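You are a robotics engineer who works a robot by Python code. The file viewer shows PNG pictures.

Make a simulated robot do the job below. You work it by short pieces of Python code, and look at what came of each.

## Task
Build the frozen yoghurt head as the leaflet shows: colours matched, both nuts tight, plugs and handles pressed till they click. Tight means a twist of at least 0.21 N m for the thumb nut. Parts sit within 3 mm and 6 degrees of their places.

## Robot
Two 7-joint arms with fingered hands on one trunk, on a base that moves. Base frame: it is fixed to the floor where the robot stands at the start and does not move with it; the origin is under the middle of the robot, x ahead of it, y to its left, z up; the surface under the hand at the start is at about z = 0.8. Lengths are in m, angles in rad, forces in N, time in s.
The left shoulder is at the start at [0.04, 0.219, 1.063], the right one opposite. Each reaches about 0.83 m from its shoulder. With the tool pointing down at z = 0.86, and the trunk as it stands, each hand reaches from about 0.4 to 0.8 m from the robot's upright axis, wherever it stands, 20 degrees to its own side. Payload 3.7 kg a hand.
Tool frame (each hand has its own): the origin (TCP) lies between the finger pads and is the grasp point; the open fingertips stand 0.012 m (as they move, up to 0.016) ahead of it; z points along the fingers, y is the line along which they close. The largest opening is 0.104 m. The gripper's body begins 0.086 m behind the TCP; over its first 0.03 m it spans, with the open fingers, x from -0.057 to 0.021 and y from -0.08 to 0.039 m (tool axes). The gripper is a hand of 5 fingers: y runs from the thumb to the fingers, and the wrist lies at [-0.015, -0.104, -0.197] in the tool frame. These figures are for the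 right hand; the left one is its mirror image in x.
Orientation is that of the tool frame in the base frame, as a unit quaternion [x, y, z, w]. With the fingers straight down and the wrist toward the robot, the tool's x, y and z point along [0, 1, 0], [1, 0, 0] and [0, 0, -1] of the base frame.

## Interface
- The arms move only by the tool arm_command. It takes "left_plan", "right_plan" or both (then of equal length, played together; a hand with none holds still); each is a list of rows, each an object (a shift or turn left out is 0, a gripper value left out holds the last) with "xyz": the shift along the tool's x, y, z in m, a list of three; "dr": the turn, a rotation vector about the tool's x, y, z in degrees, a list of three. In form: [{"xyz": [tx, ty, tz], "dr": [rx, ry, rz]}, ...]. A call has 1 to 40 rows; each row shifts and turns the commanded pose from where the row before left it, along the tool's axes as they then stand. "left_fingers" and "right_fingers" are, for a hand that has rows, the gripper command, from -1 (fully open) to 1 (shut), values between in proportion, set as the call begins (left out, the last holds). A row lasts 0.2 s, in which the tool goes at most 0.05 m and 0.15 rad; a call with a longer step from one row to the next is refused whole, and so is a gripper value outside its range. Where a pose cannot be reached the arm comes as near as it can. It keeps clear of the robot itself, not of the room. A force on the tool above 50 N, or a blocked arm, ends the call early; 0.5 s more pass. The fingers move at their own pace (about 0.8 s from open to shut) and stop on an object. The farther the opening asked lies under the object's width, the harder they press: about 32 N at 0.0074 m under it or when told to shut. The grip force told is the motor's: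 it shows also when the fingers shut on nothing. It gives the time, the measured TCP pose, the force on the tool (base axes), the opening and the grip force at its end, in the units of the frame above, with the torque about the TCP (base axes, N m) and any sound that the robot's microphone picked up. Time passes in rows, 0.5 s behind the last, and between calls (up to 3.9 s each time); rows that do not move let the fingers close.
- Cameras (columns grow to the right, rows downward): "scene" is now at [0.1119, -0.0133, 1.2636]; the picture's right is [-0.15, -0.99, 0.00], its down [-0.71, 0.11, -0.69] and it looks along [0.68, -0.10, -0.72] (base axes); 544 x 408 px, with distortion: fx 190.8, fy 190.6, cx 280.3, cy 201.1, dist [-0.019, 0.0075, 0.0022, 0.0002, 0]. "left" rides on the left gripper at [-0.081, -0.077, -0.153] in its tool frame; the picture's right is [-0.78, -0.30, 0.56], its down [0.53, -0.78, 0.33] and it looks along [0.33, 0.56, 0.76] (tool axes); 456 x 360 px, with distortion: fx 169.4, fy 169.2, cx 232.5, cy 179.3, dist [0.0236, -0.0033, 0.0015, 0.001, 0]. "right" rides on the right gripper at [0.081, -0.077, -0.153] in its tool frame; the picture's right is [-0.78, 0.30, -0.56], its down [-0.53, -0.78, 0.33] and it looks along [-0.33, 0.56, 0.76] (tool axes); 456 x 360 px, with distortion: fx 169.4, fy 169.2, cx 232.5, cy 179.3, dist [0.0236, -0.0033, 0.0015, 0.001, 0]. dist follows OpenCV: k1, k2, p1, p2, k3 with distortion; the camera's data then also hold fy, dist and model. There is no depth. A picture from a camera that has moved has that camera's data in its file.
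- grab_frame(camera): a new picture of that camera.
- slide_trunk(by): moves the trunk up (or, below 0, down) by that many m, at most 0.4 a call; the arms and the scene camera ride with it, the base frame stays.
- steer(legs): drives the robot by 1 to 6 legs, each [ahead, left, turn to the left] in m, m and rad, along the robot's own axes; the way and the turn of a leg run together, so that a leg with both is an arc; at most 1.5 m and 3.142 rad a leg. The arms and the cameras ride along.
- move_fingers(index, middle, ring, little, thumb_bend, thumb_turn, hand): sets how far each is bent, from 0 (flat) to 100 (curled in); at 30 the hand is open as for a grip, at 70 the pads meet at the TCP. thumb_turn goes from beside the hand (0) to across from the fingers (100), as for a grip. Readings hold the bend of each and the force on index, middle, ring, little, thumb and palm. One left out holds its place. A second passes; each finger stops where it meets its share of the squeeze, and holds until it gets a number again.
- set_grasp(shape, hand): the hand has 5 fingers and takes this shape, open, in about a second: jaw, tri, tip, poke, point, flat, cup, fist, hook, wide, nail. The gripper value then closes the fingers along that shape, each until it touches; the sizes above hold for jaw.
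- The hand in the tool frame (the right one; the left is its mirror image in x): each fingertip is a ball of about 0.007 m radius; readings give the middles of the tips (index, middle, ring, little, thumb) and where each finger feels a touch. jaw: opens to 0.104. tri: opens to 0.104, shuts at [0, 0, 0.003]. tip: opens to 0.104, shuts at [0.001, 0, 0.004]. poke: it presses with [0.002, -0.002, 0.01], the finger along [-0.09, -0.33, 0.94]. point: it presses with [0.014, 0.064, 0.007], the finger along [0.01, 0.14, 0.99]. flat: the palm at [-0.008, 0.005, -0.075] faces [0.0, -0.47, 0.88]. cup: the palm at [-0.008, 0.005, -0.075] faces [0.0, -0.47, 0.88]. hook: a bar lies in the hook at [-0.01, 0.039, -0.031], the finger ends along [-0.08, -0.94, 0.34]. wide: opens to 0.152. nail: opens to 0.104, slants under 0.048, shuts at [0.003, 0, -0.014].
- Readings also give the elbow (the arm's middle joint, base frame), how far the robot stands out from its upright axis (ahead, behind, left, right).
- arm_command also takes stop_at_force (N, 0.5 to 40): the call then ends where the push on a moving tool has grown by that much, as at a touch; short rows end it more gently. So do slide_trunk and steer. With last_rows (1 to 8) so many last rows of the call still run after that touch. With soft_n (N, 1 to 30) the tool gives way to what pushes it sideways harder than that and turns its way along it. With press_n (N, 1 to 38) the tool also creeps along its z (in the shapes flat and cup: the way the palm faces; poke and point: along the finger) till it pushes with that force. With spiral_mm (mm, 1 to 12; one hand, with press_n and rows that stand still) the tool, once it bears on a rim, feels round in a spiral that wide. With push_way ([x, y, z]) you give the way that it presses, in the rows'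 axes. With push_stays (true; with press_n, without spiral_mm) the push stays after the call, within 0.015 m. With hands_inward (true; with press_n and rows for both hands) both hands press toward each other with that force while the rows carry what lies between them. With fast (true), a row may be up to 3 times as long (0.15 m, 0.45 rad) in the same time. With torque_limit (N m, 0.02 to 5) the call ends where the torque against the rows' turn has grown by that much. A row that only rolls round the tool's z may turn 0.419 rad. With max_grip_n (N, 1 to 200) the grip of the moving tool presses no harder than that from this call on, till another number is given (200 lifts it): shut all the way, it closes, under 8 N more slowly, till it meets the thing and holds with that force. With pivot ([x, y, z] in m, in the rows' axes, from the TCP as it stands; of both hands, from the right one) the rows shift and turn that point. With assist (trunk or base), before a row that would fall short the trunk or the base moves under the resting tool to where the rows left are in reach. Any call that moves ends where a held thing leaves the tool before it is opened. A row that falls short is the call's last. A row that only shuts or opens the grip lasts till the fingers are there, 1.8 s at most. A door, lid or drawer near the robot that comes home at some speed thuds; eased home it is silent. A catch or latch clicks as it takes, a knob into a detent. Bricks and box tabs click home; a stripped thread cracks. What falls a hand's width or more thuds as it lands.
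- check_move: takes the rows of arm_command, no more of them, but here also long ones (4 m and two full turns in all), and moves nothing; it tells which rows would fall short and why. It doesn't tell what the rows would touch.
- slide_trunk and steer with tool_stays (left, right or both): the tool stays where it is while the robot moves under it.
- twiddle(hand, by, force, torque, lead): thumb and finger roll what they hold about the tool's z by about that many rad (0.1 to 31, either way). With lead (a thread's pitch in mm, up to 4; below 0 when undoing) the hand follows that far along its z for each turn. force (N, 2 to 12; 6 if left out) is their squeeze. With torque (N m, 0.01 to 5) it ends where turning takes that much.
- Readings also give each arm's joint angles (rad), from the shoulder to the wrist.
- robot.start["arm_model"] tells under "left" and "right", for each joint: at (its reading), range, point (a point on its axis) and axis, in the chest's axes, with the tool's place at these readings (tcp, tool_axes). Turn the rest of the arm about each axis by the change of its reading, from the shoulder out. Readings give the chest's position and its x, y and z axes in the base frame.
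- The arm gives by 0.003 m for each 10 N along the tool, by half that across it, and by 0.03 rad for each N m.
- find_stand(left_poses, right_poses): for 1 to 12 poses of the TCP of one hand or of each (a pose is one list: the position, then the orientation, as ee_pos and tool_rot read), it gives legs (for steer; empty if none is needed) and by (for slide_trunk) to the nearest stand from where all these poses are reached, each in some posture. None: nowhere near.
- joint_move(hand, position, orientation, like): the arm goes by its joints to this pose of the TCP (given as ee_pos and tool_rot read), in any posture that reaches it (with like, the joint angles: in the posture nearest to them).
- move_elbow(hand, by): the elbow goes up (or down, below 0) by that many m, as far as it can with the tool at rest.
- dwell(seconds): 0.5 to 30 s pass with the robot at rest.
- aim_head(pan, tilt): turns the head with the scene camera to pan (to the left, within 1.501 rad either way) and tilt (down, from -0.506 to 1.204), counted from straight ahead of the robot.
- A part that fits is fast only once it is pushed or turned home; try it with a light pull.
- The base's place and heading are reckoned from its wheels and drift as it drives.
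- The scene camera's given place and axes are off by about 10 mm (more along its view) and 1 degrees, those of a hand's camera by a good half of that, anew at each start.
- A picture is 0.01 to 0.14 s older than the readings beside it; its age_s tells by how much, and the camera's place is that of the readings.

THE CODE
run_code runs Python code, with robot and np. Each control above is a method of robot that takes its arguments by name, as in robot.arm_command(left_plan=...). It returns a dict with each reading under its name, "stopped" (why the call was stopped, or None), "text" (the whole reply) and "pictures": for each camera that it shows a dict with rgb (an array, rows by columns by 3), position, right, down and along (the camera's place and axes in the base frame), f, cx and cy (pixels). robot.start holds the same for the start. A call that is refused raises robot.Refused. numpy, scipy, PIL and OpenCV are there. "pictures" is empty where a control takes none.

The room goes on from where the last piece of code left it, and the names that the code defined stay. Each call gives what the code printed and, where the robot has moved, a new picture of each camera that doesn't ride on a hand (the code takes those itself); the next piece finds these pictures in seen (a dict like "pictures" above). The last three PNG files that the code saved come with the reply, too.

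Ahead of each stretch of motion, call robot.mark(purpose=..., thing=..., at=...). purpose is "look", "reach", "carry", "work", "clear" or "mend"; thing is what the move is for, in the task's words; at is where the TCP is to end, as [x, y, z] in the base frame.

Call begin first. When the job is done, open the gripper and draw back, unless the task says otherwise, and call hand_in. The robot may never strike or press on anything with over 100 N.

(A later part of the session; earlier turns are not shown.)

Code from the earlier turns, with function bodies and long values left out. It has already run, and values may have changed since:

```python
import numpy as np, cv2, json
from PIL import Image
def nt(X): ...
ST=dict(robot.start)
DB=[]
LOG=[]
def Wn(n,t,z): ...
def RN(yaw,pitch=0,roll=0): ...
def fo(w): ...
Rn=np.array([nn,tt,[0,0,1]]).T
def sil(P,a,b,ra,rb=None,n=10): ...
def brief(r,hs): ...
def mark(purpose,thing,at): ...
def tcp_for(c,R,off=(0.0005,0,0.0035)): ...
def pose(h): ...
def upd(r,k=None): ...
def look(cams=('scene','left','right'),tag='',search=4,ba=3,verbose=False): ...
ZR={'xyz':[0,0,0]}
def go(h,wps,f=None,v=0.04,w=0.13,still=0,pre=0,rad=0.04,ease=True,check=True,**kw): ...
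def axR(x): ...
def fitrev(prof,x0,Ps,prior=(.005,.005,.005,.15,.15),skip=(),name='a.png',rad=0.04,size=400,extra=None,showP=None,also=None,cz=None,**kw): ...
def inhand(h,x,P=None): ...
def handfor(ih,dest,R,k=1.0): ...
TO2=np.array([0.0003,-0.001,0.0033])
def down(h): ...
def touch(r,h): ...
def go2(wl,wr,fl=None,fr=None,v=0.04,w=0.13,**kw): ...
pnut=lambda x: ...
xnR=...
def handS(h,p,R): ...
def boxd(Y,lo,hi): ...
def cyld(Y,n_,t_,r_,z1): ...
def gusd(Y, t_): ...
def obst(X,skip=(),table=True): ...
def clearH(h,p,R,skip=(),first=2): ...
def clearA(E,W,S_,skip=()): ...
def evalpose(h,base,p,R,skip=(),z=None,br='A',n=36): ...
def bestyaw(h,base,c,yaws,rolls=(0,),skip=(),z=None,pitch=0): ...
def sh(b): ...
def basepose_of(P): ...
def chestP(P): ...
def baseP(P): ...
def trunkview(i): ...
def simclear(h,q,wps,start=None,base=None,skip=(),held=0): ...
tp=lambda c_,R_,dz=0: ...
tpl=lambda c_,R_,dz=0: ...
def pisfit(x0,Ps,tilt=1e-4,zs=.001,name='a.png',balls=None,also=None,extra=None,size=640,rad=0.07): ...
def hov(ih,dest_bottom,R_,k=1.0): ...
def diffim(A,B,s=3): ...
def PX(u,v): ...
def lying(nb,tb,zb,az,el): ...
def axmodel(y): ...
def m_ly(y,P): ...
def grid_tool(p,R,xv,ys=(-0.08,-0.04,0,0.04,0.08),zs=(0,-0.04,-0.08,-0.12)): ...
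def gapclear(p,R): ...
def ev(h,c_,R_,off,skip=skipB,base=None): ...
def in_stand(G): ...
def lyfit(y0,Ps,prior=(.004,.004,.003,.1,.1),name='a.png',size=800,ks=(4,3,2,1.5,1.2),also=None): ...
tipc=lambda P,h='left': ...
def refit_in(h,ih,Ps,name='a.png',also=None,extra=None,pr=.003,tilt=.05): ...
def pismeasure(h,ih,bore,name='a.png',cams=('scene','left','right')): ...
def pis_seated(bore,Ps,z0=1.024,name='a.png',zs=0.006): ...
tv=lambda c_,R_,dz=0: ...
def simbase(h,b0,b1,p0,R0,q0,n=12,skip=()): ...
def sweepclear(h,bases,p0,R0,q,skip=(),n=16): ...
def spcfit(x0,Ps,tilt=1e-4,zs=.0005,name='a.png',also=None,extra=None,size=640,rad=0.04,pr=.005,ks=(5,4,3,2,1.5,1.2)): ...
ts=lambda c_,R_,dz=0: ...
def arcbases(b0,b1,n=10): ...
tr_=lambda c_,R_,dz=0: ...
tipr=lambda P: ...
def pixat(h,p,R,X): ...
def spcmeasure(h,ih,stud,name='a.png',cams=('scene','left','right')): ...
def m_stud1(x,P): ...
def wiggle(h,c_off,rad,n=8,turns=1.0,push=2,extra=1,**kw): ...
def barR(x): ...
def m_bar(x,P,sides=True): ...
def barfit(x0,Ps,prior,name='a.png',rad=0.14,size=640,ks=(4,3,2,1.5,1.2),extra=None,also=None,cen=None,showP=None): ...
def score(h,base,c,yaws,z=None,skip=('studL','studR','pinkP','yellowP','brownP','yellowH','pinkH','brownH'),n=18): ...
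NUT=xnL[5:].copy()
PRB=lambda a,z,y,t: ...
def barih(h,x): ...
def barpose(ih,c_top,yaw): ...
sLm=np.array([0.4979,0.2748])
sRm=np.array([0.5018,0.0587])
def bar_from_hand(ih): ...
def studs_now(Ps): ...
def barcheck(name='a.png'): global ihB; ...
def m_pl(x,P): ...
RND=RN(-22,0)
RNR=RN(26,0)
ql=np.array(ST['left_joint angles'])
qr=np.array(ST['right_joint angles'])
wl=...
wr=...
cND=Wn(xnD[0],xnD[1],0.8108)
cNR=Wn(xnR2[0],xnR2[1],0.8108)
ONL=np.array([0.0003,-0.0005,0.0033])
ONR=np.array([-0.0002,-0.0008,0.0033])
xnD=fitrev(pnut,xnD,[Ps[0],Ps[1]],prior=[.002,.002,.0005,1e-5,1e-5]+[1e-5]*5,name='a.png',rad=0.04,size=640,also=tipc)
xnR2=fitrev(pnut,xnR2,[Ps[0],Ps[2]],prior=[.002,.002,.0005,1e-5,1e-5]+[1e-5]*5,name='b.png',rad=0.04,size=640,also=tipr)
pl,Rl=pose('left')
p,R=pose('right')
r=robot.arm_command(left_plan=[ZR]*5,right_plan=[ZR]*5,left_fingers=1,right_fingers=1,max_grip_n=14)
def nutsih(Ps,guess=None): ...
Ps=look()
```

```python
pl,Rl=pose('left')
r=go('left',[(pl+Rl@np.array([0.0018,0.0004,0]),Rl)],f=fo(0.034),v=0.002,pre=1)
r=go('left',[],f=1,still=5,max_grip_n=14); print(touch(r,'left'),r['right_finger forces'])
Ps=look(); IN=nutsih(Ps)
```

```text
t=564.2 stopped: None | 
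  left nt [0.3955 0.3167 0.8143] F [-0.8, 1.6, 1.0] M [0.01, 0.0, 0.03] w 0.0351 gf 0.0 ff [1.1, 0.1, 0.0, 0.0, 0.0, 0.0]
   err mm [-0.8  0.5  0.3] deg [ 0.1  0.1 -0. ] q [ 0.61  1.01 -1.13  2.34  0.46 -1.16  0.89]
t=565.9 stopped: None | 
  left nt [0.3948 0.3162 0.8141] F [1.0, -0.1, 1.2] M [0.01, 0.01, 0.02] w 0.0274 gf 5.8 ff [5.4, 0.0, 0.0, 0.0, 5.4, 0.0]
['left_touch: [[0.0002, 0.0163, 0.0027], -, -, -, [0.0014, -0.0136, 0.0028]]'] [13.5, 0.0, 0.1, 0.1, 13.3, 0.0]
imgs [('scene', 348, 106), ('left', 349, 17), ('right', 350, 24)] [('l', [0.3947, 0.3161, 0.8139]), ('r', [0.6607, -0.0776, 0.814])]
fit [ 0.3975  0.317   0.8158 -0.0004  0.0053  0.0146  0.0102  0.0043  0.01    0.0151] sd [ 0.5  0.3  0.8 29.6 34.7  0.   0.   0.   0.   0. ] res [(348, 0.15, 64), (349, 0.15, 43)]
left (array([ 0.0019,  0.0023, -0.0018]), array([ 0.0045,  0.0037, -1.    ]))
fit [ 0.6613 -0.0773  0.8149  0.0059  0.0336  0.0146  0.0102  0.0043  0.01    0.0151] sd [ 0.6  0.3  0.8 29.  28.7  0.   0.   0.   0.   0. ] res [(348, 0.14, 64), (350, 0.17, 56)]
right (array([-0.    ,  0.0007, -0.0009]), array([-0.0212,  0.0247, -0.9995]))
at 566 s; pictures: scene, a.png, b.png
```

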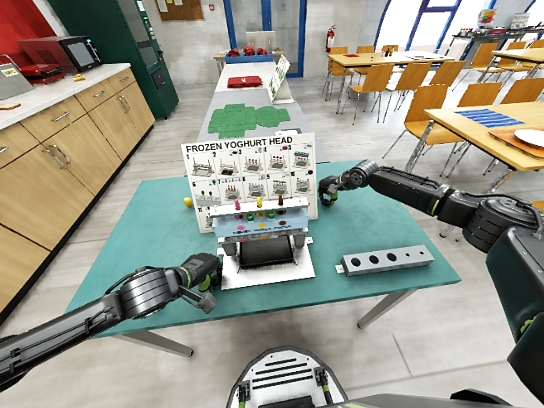

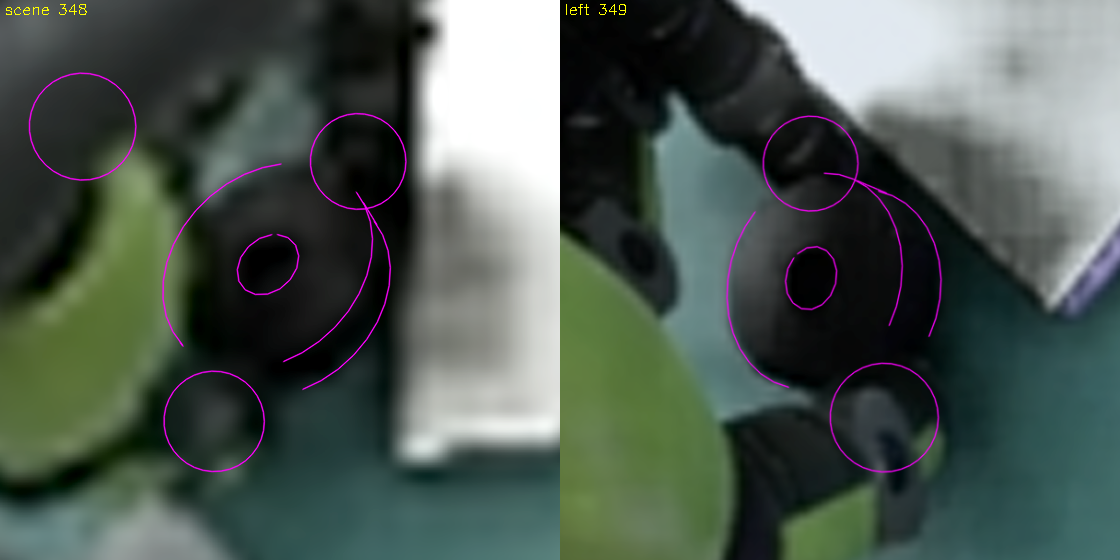

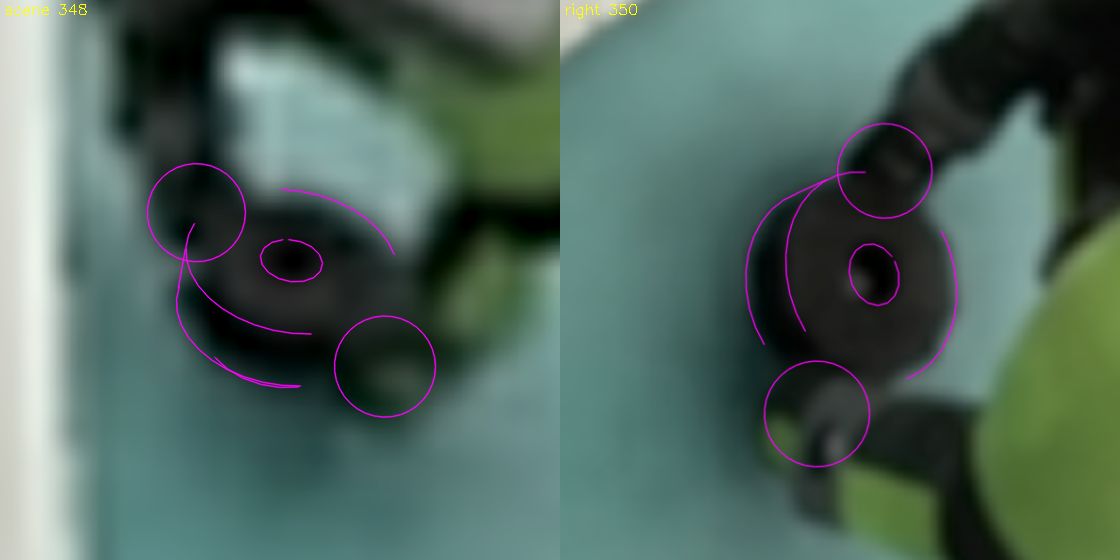

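```python
last=None
for L in LOG:
    if 'left_gripper_force' in L and L['left_gripper_force']>2:
        k=(round(L['left_gripper_force']),)
        if k!=last: print(round(L['time'],1),L['left_gripper_force'],L['left_grip_width'],L['left_finger forces'],[L['left_fingertips'][i] for i in(0,4)])
        last=k
    else: last=None
```

```text
146.5 5.3 0.0309 [7.7, 0.0, 0.0, 0.0, 6.9, 0.0] [[-0.0013, 0.0228, -0.0143], [-0.001, -0.0243, -0.0151]]
148.0 3.4 0.0303 [3.7, 0.1, 0.0, 0.1, 3.8, 0.0] [[-0.0026, 0.0225, -0.0127], [-0.0017, -0.024, -0.0146]]
170.3 4.9 0.0299 [7.9, 0.0, 0.1, 0.0, 5.7, 0.1] [[-0.0018, 0.0221, -0.0143], [-0.0018, -0.024, -0.0157]]
189.6 4.5 0.0312 [7.8, 0.0, 0.1, 0.0, 6.0, 0.1] [[-0.0015, 0.0219, -0.0134], [-0.0019, -0.0243, -0.0146]]
190.6 5.2 0.0306 [5.3, 0.0, 0.0, 0.0, 5.3, 0.0] [[-0.0015, 0.0219, -0.0134], [-0.0019, -0.0243, -0.0146]]
361.3 5.7 0.0079 [4.7, 0.0, 0.0, 0.0, 4.5, 0.0] [[-0.0016, 0.0092, 0.0048], [-0.0004, -0.0112, 0.0028]]
366.9 7.7 0.0003 [0.1, 0.0, 0.0, 0.0, 0.0, 0.1] [[-0.0015, 0.0044, 0.0046], [-0.0002, -0.0074, 0.0024]]
382.8 5.2 0.0421 [2.9, 2.6, 0.0, 0.0, 5.0, 0.1] [[-0.0099, 0.026, 0.0043], [-0.0004, -0.03, 0.0028]]
394.3 5.8 0.0414 [2.6, 1.9, 0.0, 0.0, 4.6, 0.1] [[-0.0099, 0.026, 0.0043], [-0.0001, -0.0316, 0.0035]]
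395.4 4.6 0.0415 [2.7, 1.9, 0.1, 0.0, 4.6, 0.1] [[-0.0099, 0.026, 0.0043], [-0.0013, -0.0308, 0.003]]
406.8 14.1 0.0194 [6.8, 6.6, 0.1, 0.0, 12.8, 0.0] [[-0.0092, 0.0186, 0.0039], [0.0001, -0.0179, 0.0029]]
410.2 9.5 0.0197 [5.2, 4.3, 0.1, 0.0, 9.0, 0.1] [[-0.0092, 0.0186, 0.0039], [0.0001, -0.0179, 0.0029]]
428.3 9.7 0.0164 [5.1, 5.5, 0.0, 0.0, 10.1, 0.0] [[-0.0089, 0.0137, 0.0044], [-0.0001, -0.0202, 0.0031]]
451.3 5.8 0.0118 [1.8, 3.8, 0.0, 0.1, 4.6, 0.1] [[-0.0084, 0.0087, 0.0042], [-0.0004, -0.0146, 0.0032]]
457.0 5.4 0.0097 [0.7, 3.7, 0.0, 0.0, 4.4, 0.1] [[-0.0089, 0.0094, 0.0039], [-0.0004, -0.0146, 0.0032]]
459.6 5.5 0.0113 [0.7, 3.9, 0.1, 0.0, 4.5, 0.1] [[-0.0089, 0.0094, 0.0039], [-0.0004, -0.0146, 0.0032]]
468.2 5.3 0.0105 [1.1, 3.5, 0.0, 0.0, 3.9, 0.0] [[-0.0094, 0.0093, 0.0042], [-0.0004, -0.0147, 0.0026]]
473.9 5.6 0.0105 [1.1, 3.5, 0.1, 0.0, 3.9, 0.0] [[-0.0094, 0.0093, 0.0042], [-0.0004, -0.0147, 0.0026]]
476.4 5.4 0.0105 [1.0, 3.4, 0.0, 0.0, 4.0, 0.0] [[-0.0094, 0.0093, 0.0042], [-0.0004, -0.0147, 0.0026]]
478.1 5.5 0.0105 [1.0, 3.5, 0.0, 0.0, 4.0, 0.0] [[-0.0094, 0.0093, 0.0042], [-0.0004, -0.0147, 0.0026]]
484.9 8.6 0.011 [2.6, 5.4, 0.0, 0.1, 6.6, 0.1] [[-0.0078, 0.0093, 0.0042], [0.0, -0.0159, 0.0024]]
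487.2 6.2 0.0117 [1.3, 4.1, 0.0, 0.0, 4.1, 0.0] [[-0.009, 0.0085, 0.0026], [0.0, -0.0159, 0.0024]]
488.7 5.3 0.0114 [1.3, 3.7, 0.0, 0.0, 4.3, 0.0] [[-0.0095, 0.0086, 0.0032], [0.0, -0.0159, 0.0024]]
503.1 4.1 0.025 [4.0, 0.0, 0.0, 0.1, 4.1, 0.0] [[-0.0001, 0.0189, 0.0043], [0.0, -0.021, 0.0036]]
513.0 4.8 0.0253 [3.8, 0.0, 0.0, 0.1, 3.9, 0.0] [[-0.0001, 0.0189, 0.0043], [0.0, -0.021, 0.0036]]
515.3 4.0 0.0253 [3.8, 0.0, 0.0, 0.1, 3.9, 0.1] [[-0.0001, 0.0189, 0.0043], [0.0, -0.021, 0.0036]]
518.7 4.7 0.0253 [3.8, 0.1, 0.0, 0.0, 3.8, 0.0] [[-0.0001, 0.0189, 0.0043], [0.0, -0.021, 0.0036]]
522.2 4.1 0.0253 [3.7, 0.0, 0.0, 0.0, 3.7, 0.1] [[-0.0001, 0.0189, 0.0043], [0.0, -0.021, 0.0036]]
524.1 4.6 0.0253 [3.7, 0.1, 0.0, 0.0, 3.8, 0.1] [[-0.0001, 0.0189, 0.0043], [0.0, -0.021, 0.0036]]
525.2 4.0 0.0253 [3.7, 0.1, 0.1, 0.0, 3.8, 0.0] [[-0.0001, 0.0189, 0.0043], [0.0, -0.021, 0.0036]]
528.5 4.9 0.0253 [3.6, 0.0, 0.0, 0.0, 3.7, 0.0] [[-0.0001, 0.0189, 0.0043], [0.0, -0.021, 0.0036]]
546.3 3.7 0.0262 [3.7, 0.0, 0.1, 0.1, 3.6, 0.0] [[-0.0001, 0.0189, 0.0043], [0.0011, -0.0199, 0.0029]]
551.8 9.9 0.0 [0.0, 0.0, 0.1, 0.0, 0.0, 0.0] [[-0.0012, 0.0039, 0.0037], [0.0028, -0.0062, 0.0035]]
553.0 10.6 0.0 [0.1, 0.0, 0.0, 0.0, 0.0, 0.1] [[-0.0003, 0.0055, 0.0034], [0.0009, -0.0073, 0.0032]]
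562.5 6.0 0.0229 [5.5, 0.0, 0.0, 0.0, 5.8, 0.0] [[0.0002, 0.0197, 0.0042], [0.0003, -0.0198, 0.0029]]
565.9 5.8 0.0274 [5.4, 0.0, 0.0, 0.0, 5.4, 0.0] [[-0.0007, 0.0209, 0.0038], [0.0001, -0.0181, 0.0022]]
at 566 s; pictures: none, as the robot has not moved
```

```python
ids=[297,301,307,316,322,325,328,331]
ims=[]
for i in ids+[349]:
    im=DB[i]['rgb'][185:245,203:263]; im=(255*(im/255.)**(1/1.8)).astype(np.uint8); im=cv2.resize(im,(420,420),interpolation=cv2.INTER_CUBIC); cv2.putText(im,str(i),(5,20),0,0.7,(255,255,0),2); ims.append(im)
Image.fromarray(np.vstack([np.hstack(ims[k:k+3]) for k in(0,3,6)])).save('a.png')
```

```text
at 566 s; pictures: a.png
```

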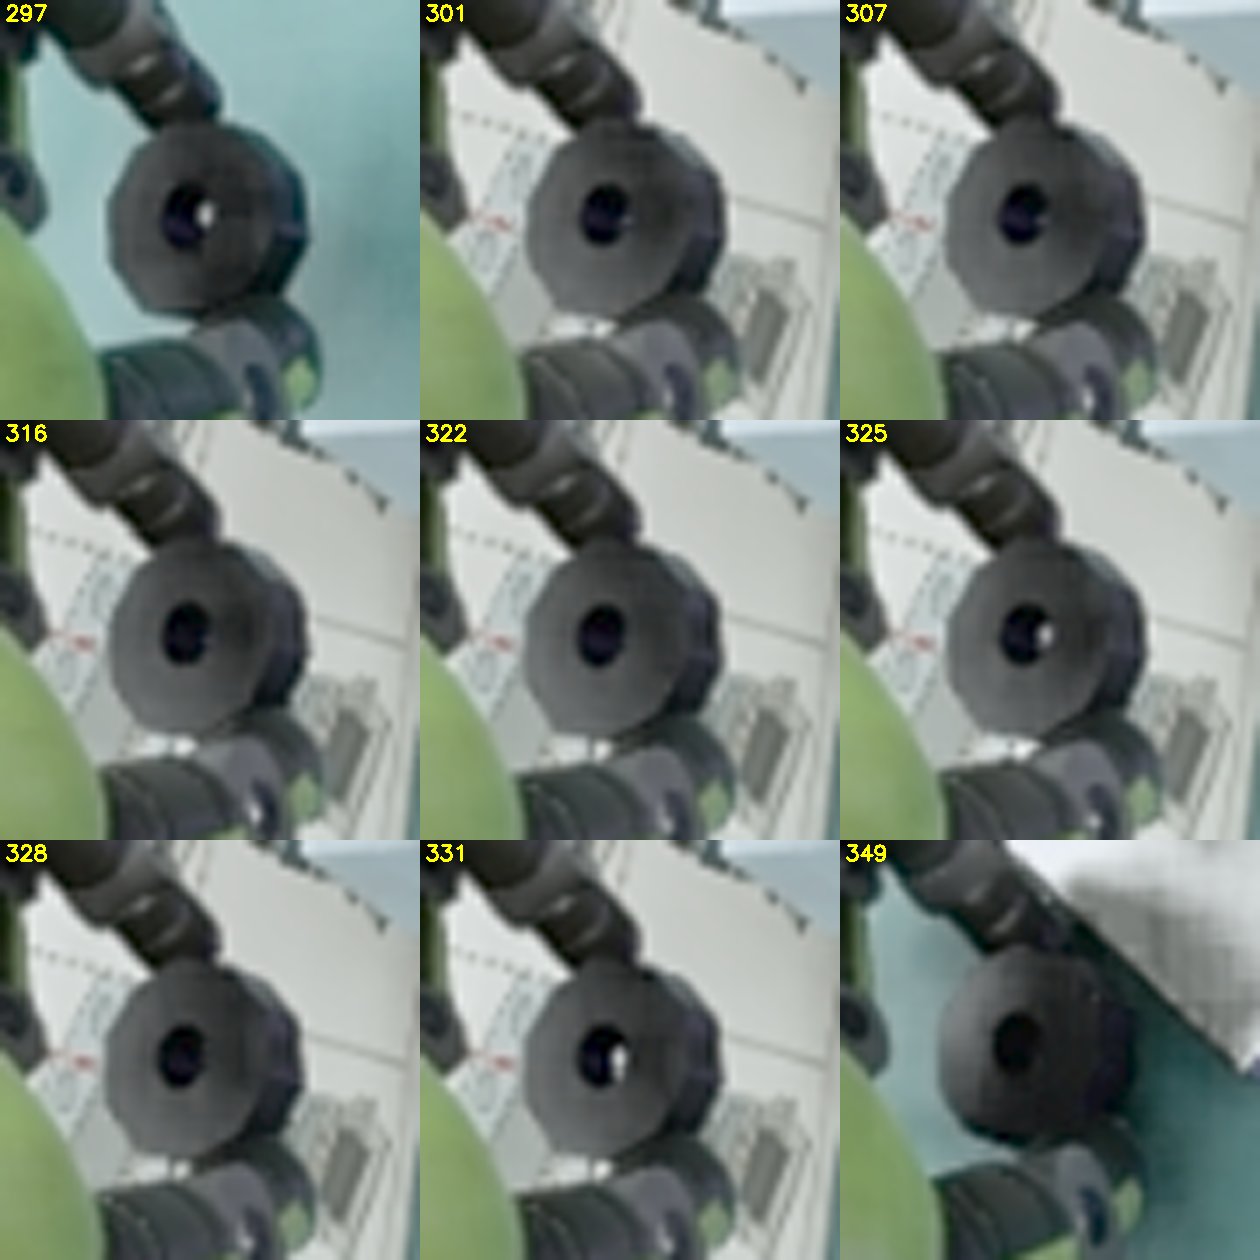

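```python
for L in LOG:
    if 546<L['time']<552: print('\n'.join(l for l in L['text'].split('\n') if l.startswith(('time','stopped','left_','heard','chest p')) and 'joint' not in l)); print('---')
```

```text
time: 546.3
left_ee_pos: [0.544, 0.2297, 1.0369]
left_tool_rot: [0.985, 0.159, 0.014, 0.067]
left_force: [0.1, -0.5, -0.2]
left_moment: [0.02, -0.01, 0.03]
left_grip_width: 0.0262
left_gripper_force: 3.7
left_shape: tip
left_bend: [60.0, 99.0, 100.0, 100.0, 60.0, 100.0]
left_finger forces: [3.7, 0.0, 0.1, 0.1, 3.6, 0.0]
left_fingertips: [[-0.0001, 0.0189, 0.0043], [0.0086, -0.0027, -0.0566], [0.0251, -0.0047, -0.0643], [0.0358, -0.0072, -0.0688], [0.0011, -0.0199, 0.0029]]
left_touch: [[0.0013, 0.0147, 0.0044], -, -, -, [0.0018, -0.0149, 0.0026]]
left_elbow: [0.3551, 0.5762, 1.1084]
chest position: [0.0658, 0.1354, 1.1607]
---
time: 547.9
left_ee_pos: [0.544, 0.2295, 1.0369]
left_tool_rot: [0.985, 0.16, 0.013, 0.066]
left_force: [0.1, 0.9, 0.2]
left_moment: [0.01, -0.01, -0.02]
left_grip_width: 0.0264
left_gripper_force: 4.1
left_shape: tip
left_bend: [60.0, 99.0, 100.0, 100.0, 60.0, 100.0]
left_finger forces: [3.6, 0.0, 0.0, 0.0, 3.6, 0.0]
left_fingertips: [[-0.0001, 0.0189, 0.0043], [0.0086, -0.0027, -0.0566], [0.0251, -0.0047, -0.0643], [0.0358, -0.0072, -0.0688], [-0.0015, -0.0208, 0.0025]]
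left_touch: [[0.0014, 0.0148, 0.0038], -, -, -, [0.0004, -0.0147, 0.0031]]
left_elbow: [0.3551, 0.5762, 1.1084]
chest position: [0.0657, 0.1352, 1.1607]
stopped in row 5 (right hand): the force on the tool changed by as much as was asked; the commanded pose now lies on the row's line, as far along as the tool got
---
time: 548.9
left_ee_pos: [0.5438, 0.2297, 1.0369]
left_tool_rot: [0.985, 0.159, 0.014, 0.068]
left_force: [0.1, -0.5, -0.7]
left_mean force: [0.27, -0.05, -0.03]
left_moment: [0.05, 0.02, -0.02]
left_grip_width: 0.0115
left_gripper_force: 0.0
left_shape: tip
left_bend: [65.0, 93.0, 95.0, 96.0, 66.0, 100.0]
left_finger forces: [0.1, 0.0, 0.0, 0.1, 0.1, 0.0]
left_fingertips: [[-0.0008, 0.0122, 0.004], [0.009, -0.003, -0.0474], [0.0252, -0.0073, -0.0543], [0.0362, -0.0085, -0.0622], [0.0, -0.0129, 0.0031]]
left_elbow: [0.3551, 0.5762, 1.1084]
chest position: [0.0647, 0.1352, 1.161]
heard: thud
stopped in row 1 (left hand): the held thing left the tool; the commanded pose is now the measured one
---
time: 551.8
left_ee_pos: [0.5438, 0.2297, 1.037]
left_tool_rot: [0.985, 0.159, 0.014, 0.068]
left_force: [0.4, 0.1, -0.5]
left_moment: [-0.02, -0.01, 0.02]
left_grip_width: 0.0
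left_gripper_force: 9.9
left_shape: tip
left_bend: [69.0, 99.0, 100.0, 100.0, 70.0, 100.0]
left_finger forces: [0.0, 0.0, 0.1, 0.0, 0.0, 0.0]
left_fingertips: [[-0.0012, 0.0039, 0.0037], [0.009, -0.0041, -0.0557], [0.0251, -0.0056, -0.0629], [0.0354, -0.0061, -0.0683], [0.0028, -0.0062, 0.0035]]
left_elbow: [0.3551, 0.5762, 1.1084]
chest position: [0.0647, 0.135, 1.161]
---
at 566 s; pictures: none, as the robot has not moved
```

```python
ql=np.array(ST['left_joint angles']); qr=np.array(ST['right_joint angles']); p,R=pose('right'); pl,Rl=pose('left')
RTL=RN(-24,0); RTR=RN(35,0); HN=0.0151
IN={h:(IN[h][0],np.array([0,0,-1.])) for h in IN}
tl=handfor(IN['left'],Wn(*sLm,1.013+0.007+HN),RTL); tr2=handfor(IN['right'],Wn(*sRm,1.013+0.007+HN),RTR)
wl=[(pl+[0,0,0.03],Rl,0.012),(Wn(0.45,0.385,0.93),RN(-42,0),0.04),(Wn(0.485,0.36,1.05),RN(-32,0),0.04),(tl[0]+[0,0,0.018],tl[1],0.015),tl]
wr=[(p+[0,0,0.03],R,0.012),(Wn(0.62,-0.11,0.94),RN(28,0),0.04),(Wn(0.54,-0.03,1.05),RN(33,0),0.04),(tr2[0]+[0,0,0.018],tr2[1],0.015),tr2]
simclear('left',ql,wl); simclear('right',qr,wr)
XL,rL=handS('left',*tl); XR,rR=handS('right',*tr2); print((np.linalg.norm(XR[:,None]-XL[None],axis=2)-rL-rR[:,None]).min())
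mark('carry','thumb nuts',tl[0])
r=go2(wl,wr,v=0.024,w=0.08); print(touch(r,'left'),touch(r,'right'))
Ps=look()
def nutsee(Ps,hs=('left','right'),dz=0):
    out={}
    for h,nm,s_ in(('left','a.png',sLm),('right','b.png',sRm)):
        if h not in hs: continue
        p,R=pose(h); g=IN[h]; c_=np.cross([0,0,1],Rn.T@R@g[1])
        x=fitrev(pnut,np.r_[nt(p+R@g[0])+[0,0,dz],c_[:2],NUT],Ps,prior=[.0015,.0015,.0015,.05,.05]+[1e-5]*5,name=nm,rad=0.035,size=600,also=lambda P:sil(P,Wn(*s_,0.995),Wn(*s_,1.013),0.0033)); out[h]=x
        print(h,'hub - stud top mm',np.round((nt(Wn(*x[:3])-axR(x)[:,2]*HN)-np.r_[s_,1.013])*1000,1),'tilt',x[3:5],'ih',inhand(h,x))
    return out
XN=nutsee(Ps)
```

```text
j2max 1.22 err 0.000 marg j4 0.12 hand blk 0.018 arm brownH 0.134 end [1.32, 0.75, -1.02, 2.09, 1.13, -1.53, 0.75]
  j2max 1.01 err 0.000 marg j4 0.46 hand leaf 0.017 arm leaf 0.103 end [1.57, 0.82, -1.33, 2.05, 1.29, -1.27, 0.68]
0.08974173708893055
t=570.0 stopped: None | 
  left nt [0.496  0.2747 1.0338] F [0.2, 0.6, 0.0] M [-0.01, 0.03, -0.01] w 0.0275 gf 6.4 ff [5.1, 0.0, 0.0, 0.0, 5.2, 0.0]
  right nt [0.5004 0.0579 1.034 ] F [-0.9, -0.1, 0.8] M [0.0, -0.01, -0.01] w 0.0217 gf 13.9 ff [12.9, 0.0, 0.0, 0.0, 12.9, 0.0]
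  q [ 1.34  0.74 -1.03  2.08  1.14 -1.53  0.76] [ 1.59  0.84 -1.34  2.08  1.29 -1.26  0.7 ]
['left_touch: [[0.0013, 0.0175, 0.0033], -, -, -, [0.0024, -0.0128, 0.0033]]'] ['right_touch: [[0.001, 0.0152, 0.0045], -, -, -, [-0.0001, -0.0141, 0.0034]]']
imgs [('scene', 351, 64), ('left', 352, 94), ('right', 353, 95)] [('l', [0.4964, 0.2748, 1.0337]), ('r', [0.5006, 0.0572, 1.033])]
fit [ 0.4994  0.2763  1.0354 -0.0476  0.0238  0.0146  0.0102  0.0043  0.01    0.0151] sd [ 0.3  0.2  0.3 16.5 20.5  0.   0.   0.   0.   0. ] res [(351, 0.16, 61), (352, 0.21, 59), (353, 0.33, 59)]
left hub - stud top mm [1.2 0.8 7.3] tilt [-0.0476  0.0238] ih (array([ 0.0025,  0.0021, -0.0017]), array([ 0.0517,  0.0006, -0.9987]))
fit [0.5    0.0576 1.0342 0.     0.0091 0.0146 0.0102 0.0043 0.01   0.0151] sd [ 0.2  0.2  0.2 10.9 14.6  0.   0.   0.   0.   0. ] res [(351, 0.23, 66), (352, 0.24, 65), (353, 0.33, 56)]
right hub - stud top mm [-1.9 -1.1  6.1] tilt [0.     0.0091] ih (array([ 0.0006, -0.0002, -0.0011]), array([-0.0058,  0.0134, -0.9999]))
at 570 s; pictures: scene, a.png, b.png
```

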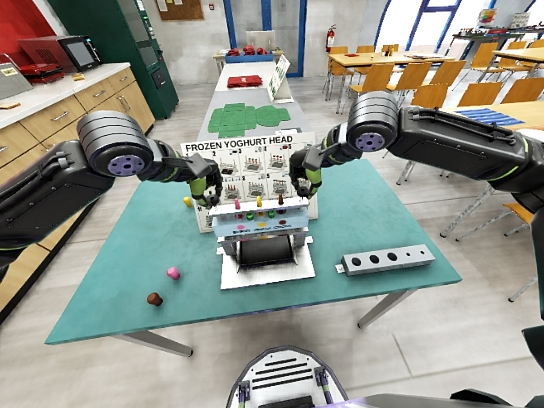

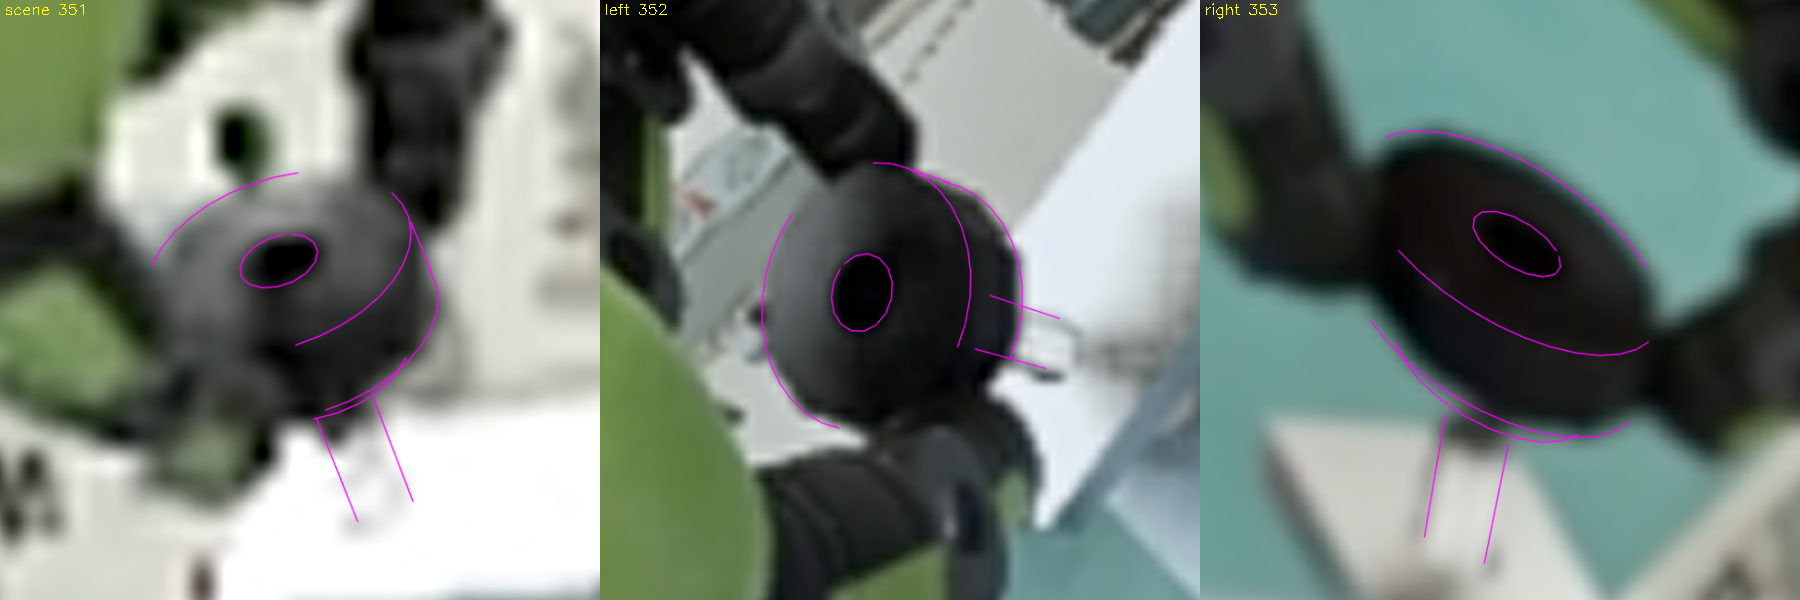

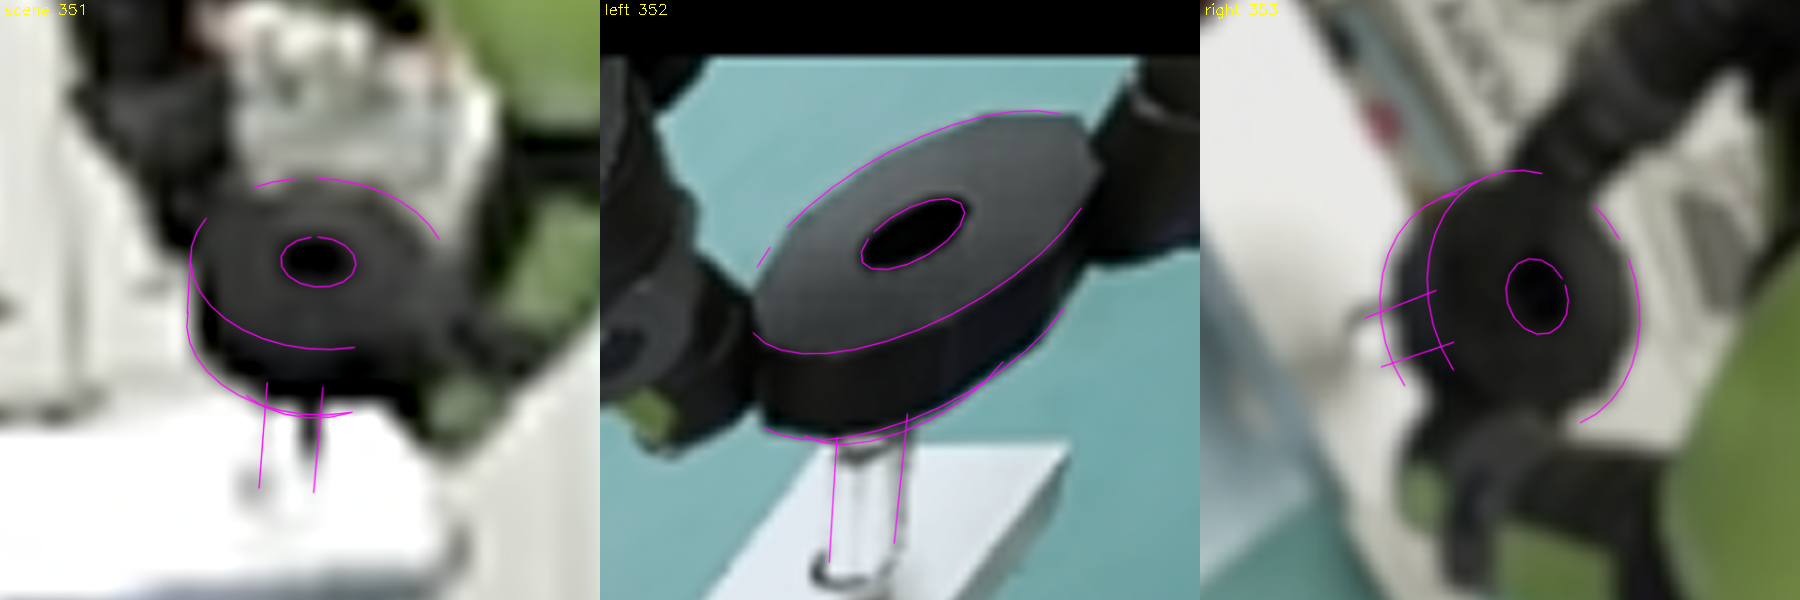

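```python
IN={h:inhand(h,XN[h]) for h in XN}
p,R=pose('right'); pl,Rl=pose('left')
dl=Rn@np.array([-0.0012,-0.0006,0]); dr_=Rn@np.array([0.0016,0.0011,0])
r=go2([(pl+dl+[0,0,-0.004],Rl,0.001),(pl+dl+[0,0,-0.0098],Rl)],[(p+dr_+[0,0,-0.003],R,0.001),(p+dr_+[0,0,-0.0086],R)],v=0.0025); print(touch(r,'left'),touch(r,'right'))
Ps=look(); XN=nutsee(Ps)
```

```text
t=571.5 stopped: None | 
  left nt [0.4958 0.2748 1.0233] F [0.0, 0.1, 0.0] M [-0.02, -0.01, -0.01] w 0.0275 gf 6.4 ff [5.0, 0.1, 0.1, 0.1, 5.3, 0.1]
  right nt [0.5026 0.059  1.0247] F [-0.7, -1.2, -0.4] M [-0.02, -0.03, 0.0] w 0.0231 gf 14.1 ff [14.0, 0.1, 0.1, 0.1, 14.1, 0.1]
  q [ 1.32  0.75 -1.04  2.1   1.12 -1.52  0.77] [ 1.57  0.83 -1.35  2.07  1.27 -1.25  0.7 ]
['left_touch: [[0.0012, 0.0174, 0.003], -, -, -, [0.0006, -0.013, 0.0033]]'] ['right_touch: [[0.0013, 0.0142, 0.003], -, -, -, [-0.0004, -0.0151, 0.0026]]']
imgs [('scene', 354, 63), ('left', 355, 92), ('right', 356, 95)] [('l', [0.4955, 0.2743, 1.0234]), ('r', [0.5029, 0.0593, 1.0252])]
fit [ 0.4986  0.2758  1.0247 -0.0675  0.0415  0.0146  0.0102  0.0043  0.01    0.0151] sd [ 0.3  0.2  0.3 16.3 19.8  0.   0.   0.   0.   0. ] res [(354, 0.15, 62), (355, 0.2, 58), (356, 0.3, 60)]
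left hub - stud top mm [ 0.1  0.  -3.4] tilt [-0.0675  0.0415] ih (array([ 0.0027,  0.0022, -0.0013]), array([ 0.0768,  0.008 , -0.997 ]))
fit [0.5021 0.0588 1.0276 0.012  0.0048 0.0146 0.0102 0.0043 0.01   0.0151] sd [ 0.2  0.2  0.2 11.3 14.4  0.   0.   0.   0.   0. ] res [(354, 0.15, 66), (355, 0.22, 67), (356, 0.36, 55)]
right hub - stud top mm [ 0.3  0.2 -0.5] tilt [0.012  0.0048] ih (array([ 0.    , -0.0009, -0.0024]), array([-0.0137,  0.0055, -0.9999]))
at 572 s; pictures: scene, a.png, b.png
```

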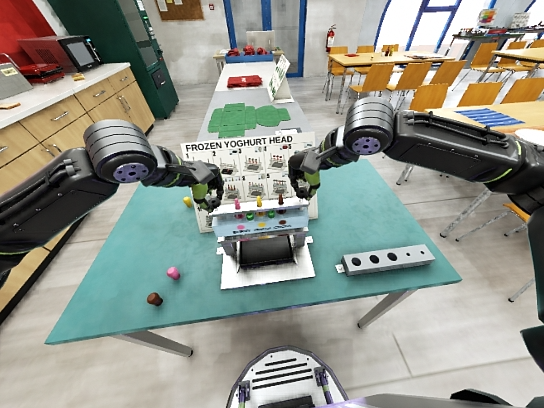

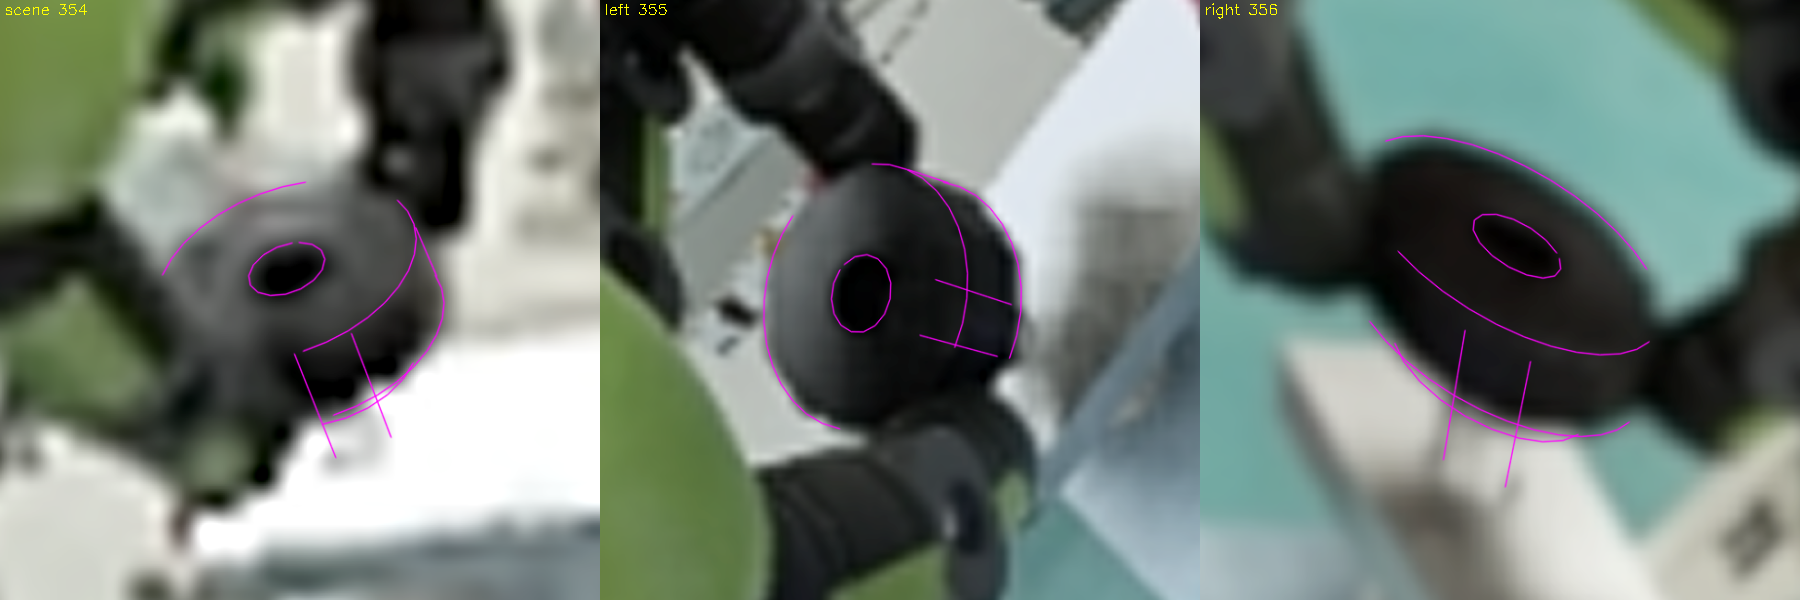

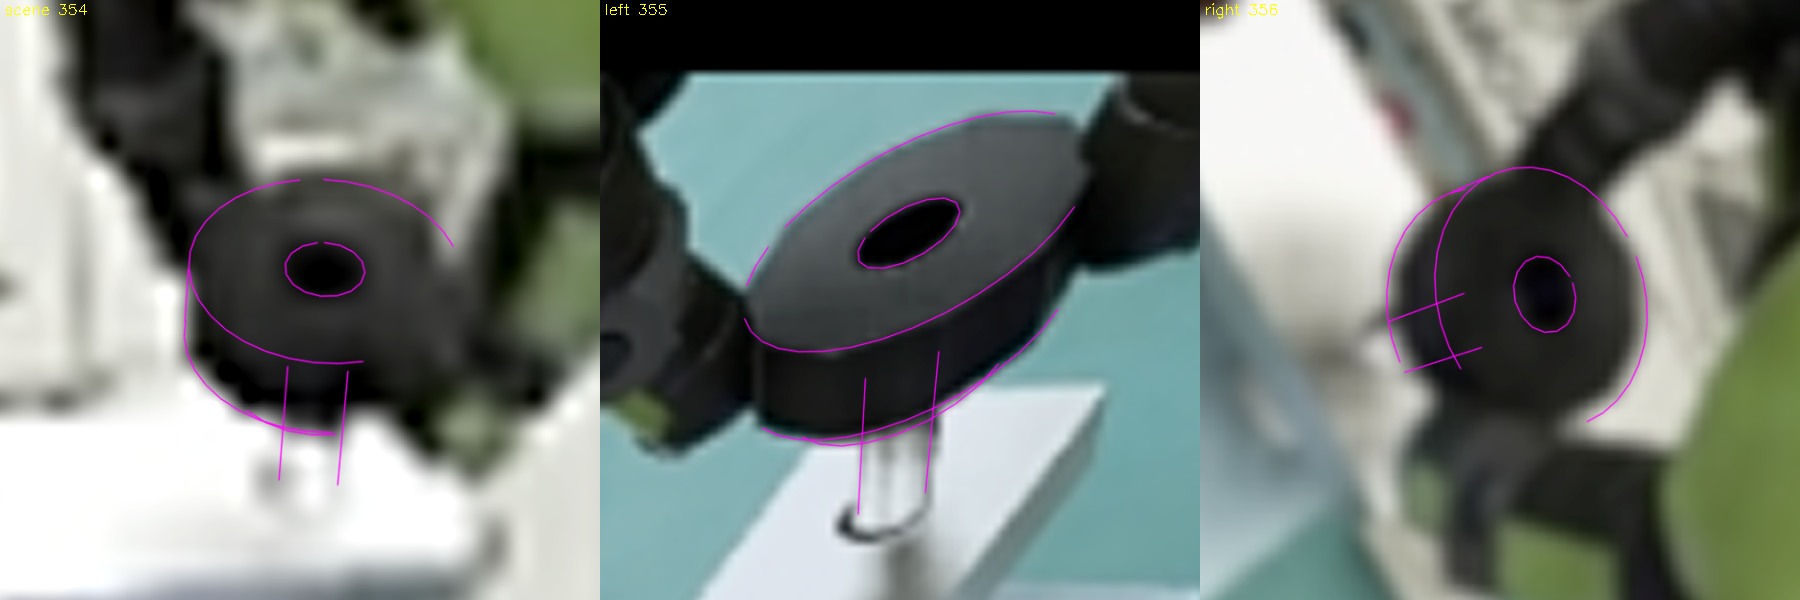

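```python
mark('work','thumb nuts',pose('left')[0])
for h in('left','right'):
    z0=pose(h)[0][2]; r=go(h,[],still=6,press_n=2,push_way=down(h)); print('sank mm',round((z0-pose(h)[0][2])*1000,1),touch(r,h),r.get('heard'))
Ps=look(); XN=nutsee(Ps)
```

```text
t=573.0 stopped: None | 
  left nt [0.4949 0.2748 1.0187] F [-0.4, 0.1, -1.0] M [0.01, 0.0, 0.0] w 0.0279 gf 5.7 ff [5.2, 0.0, 0.0, 0.0, 5.3, 0.1]
sank mm 4.7 ['left_touch: [[0.0012, 0.0171, 0.0034], -, -, -, [0.0011, -0.0128, 0.0024]]'] None
t=574.5 stopped: None | 
  right nt [0.5027 0.0593 1.0201] F [-1.5, -0.3, -0.3] M [-0.02, 0.0, 0.01] w 0.0236 gf 14.0 ff [13.8, 0.1, 0.0, 0.1, 14.0, 0.0]
sank mm 5.0 ['right_touch: [[-0.0001, 0.014, 0.0039], -, -, -, [-0.002, -0.0144, 0.0034]]'] None
imgs [('scene', 357, 66), ('left', 358, 91), ('right', 359, 95)] [('l', [0.4952, 0.2749, 1.0185]), ('r', [0.5027, 0.0588, 1.0208])]
fit [ 0.4983  0.2764  1.02   -0.0602  0.0336  0.0146  0.0102  0.0043  0.01    0.0151] sd [ 0.3  0.2  0.3 16.5 20.3  0.   0.   0.   0.   0. ] res [(357, 0.14, 62), (358, 0.16, 60), (359, 0.31, 57)]
left hub - stud top mm [-0.1  0.7 -8.1] tilt [-0.0602  0.0336] ih (array([ 0.0026,  0.0022, -0.0015]), array([ 0.0663,  0.0055, -0.9978]))
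fit [0.5026 0.0573 1.0227 0.0159 0.0146 0.0146 0.0102 0.0043 0.01   0.0151] sd [ 0.2  0.2  0.2 13.1 15.2  0.   0.   0.   0.   0. ] res [(357, 0.25, 65), (358, 0.22, 63), (359, 0.38, 54)]
right hub - stud top mm [ 0.6 -1.2 -5.4] tilt [0.0159 0.0146] ih (array([-0.0012, -0.0009, -0.0019]), array([-0.0215,  0.0108, -0.9997]))
at 575 s; pictures: scene, a.png, b.png
```

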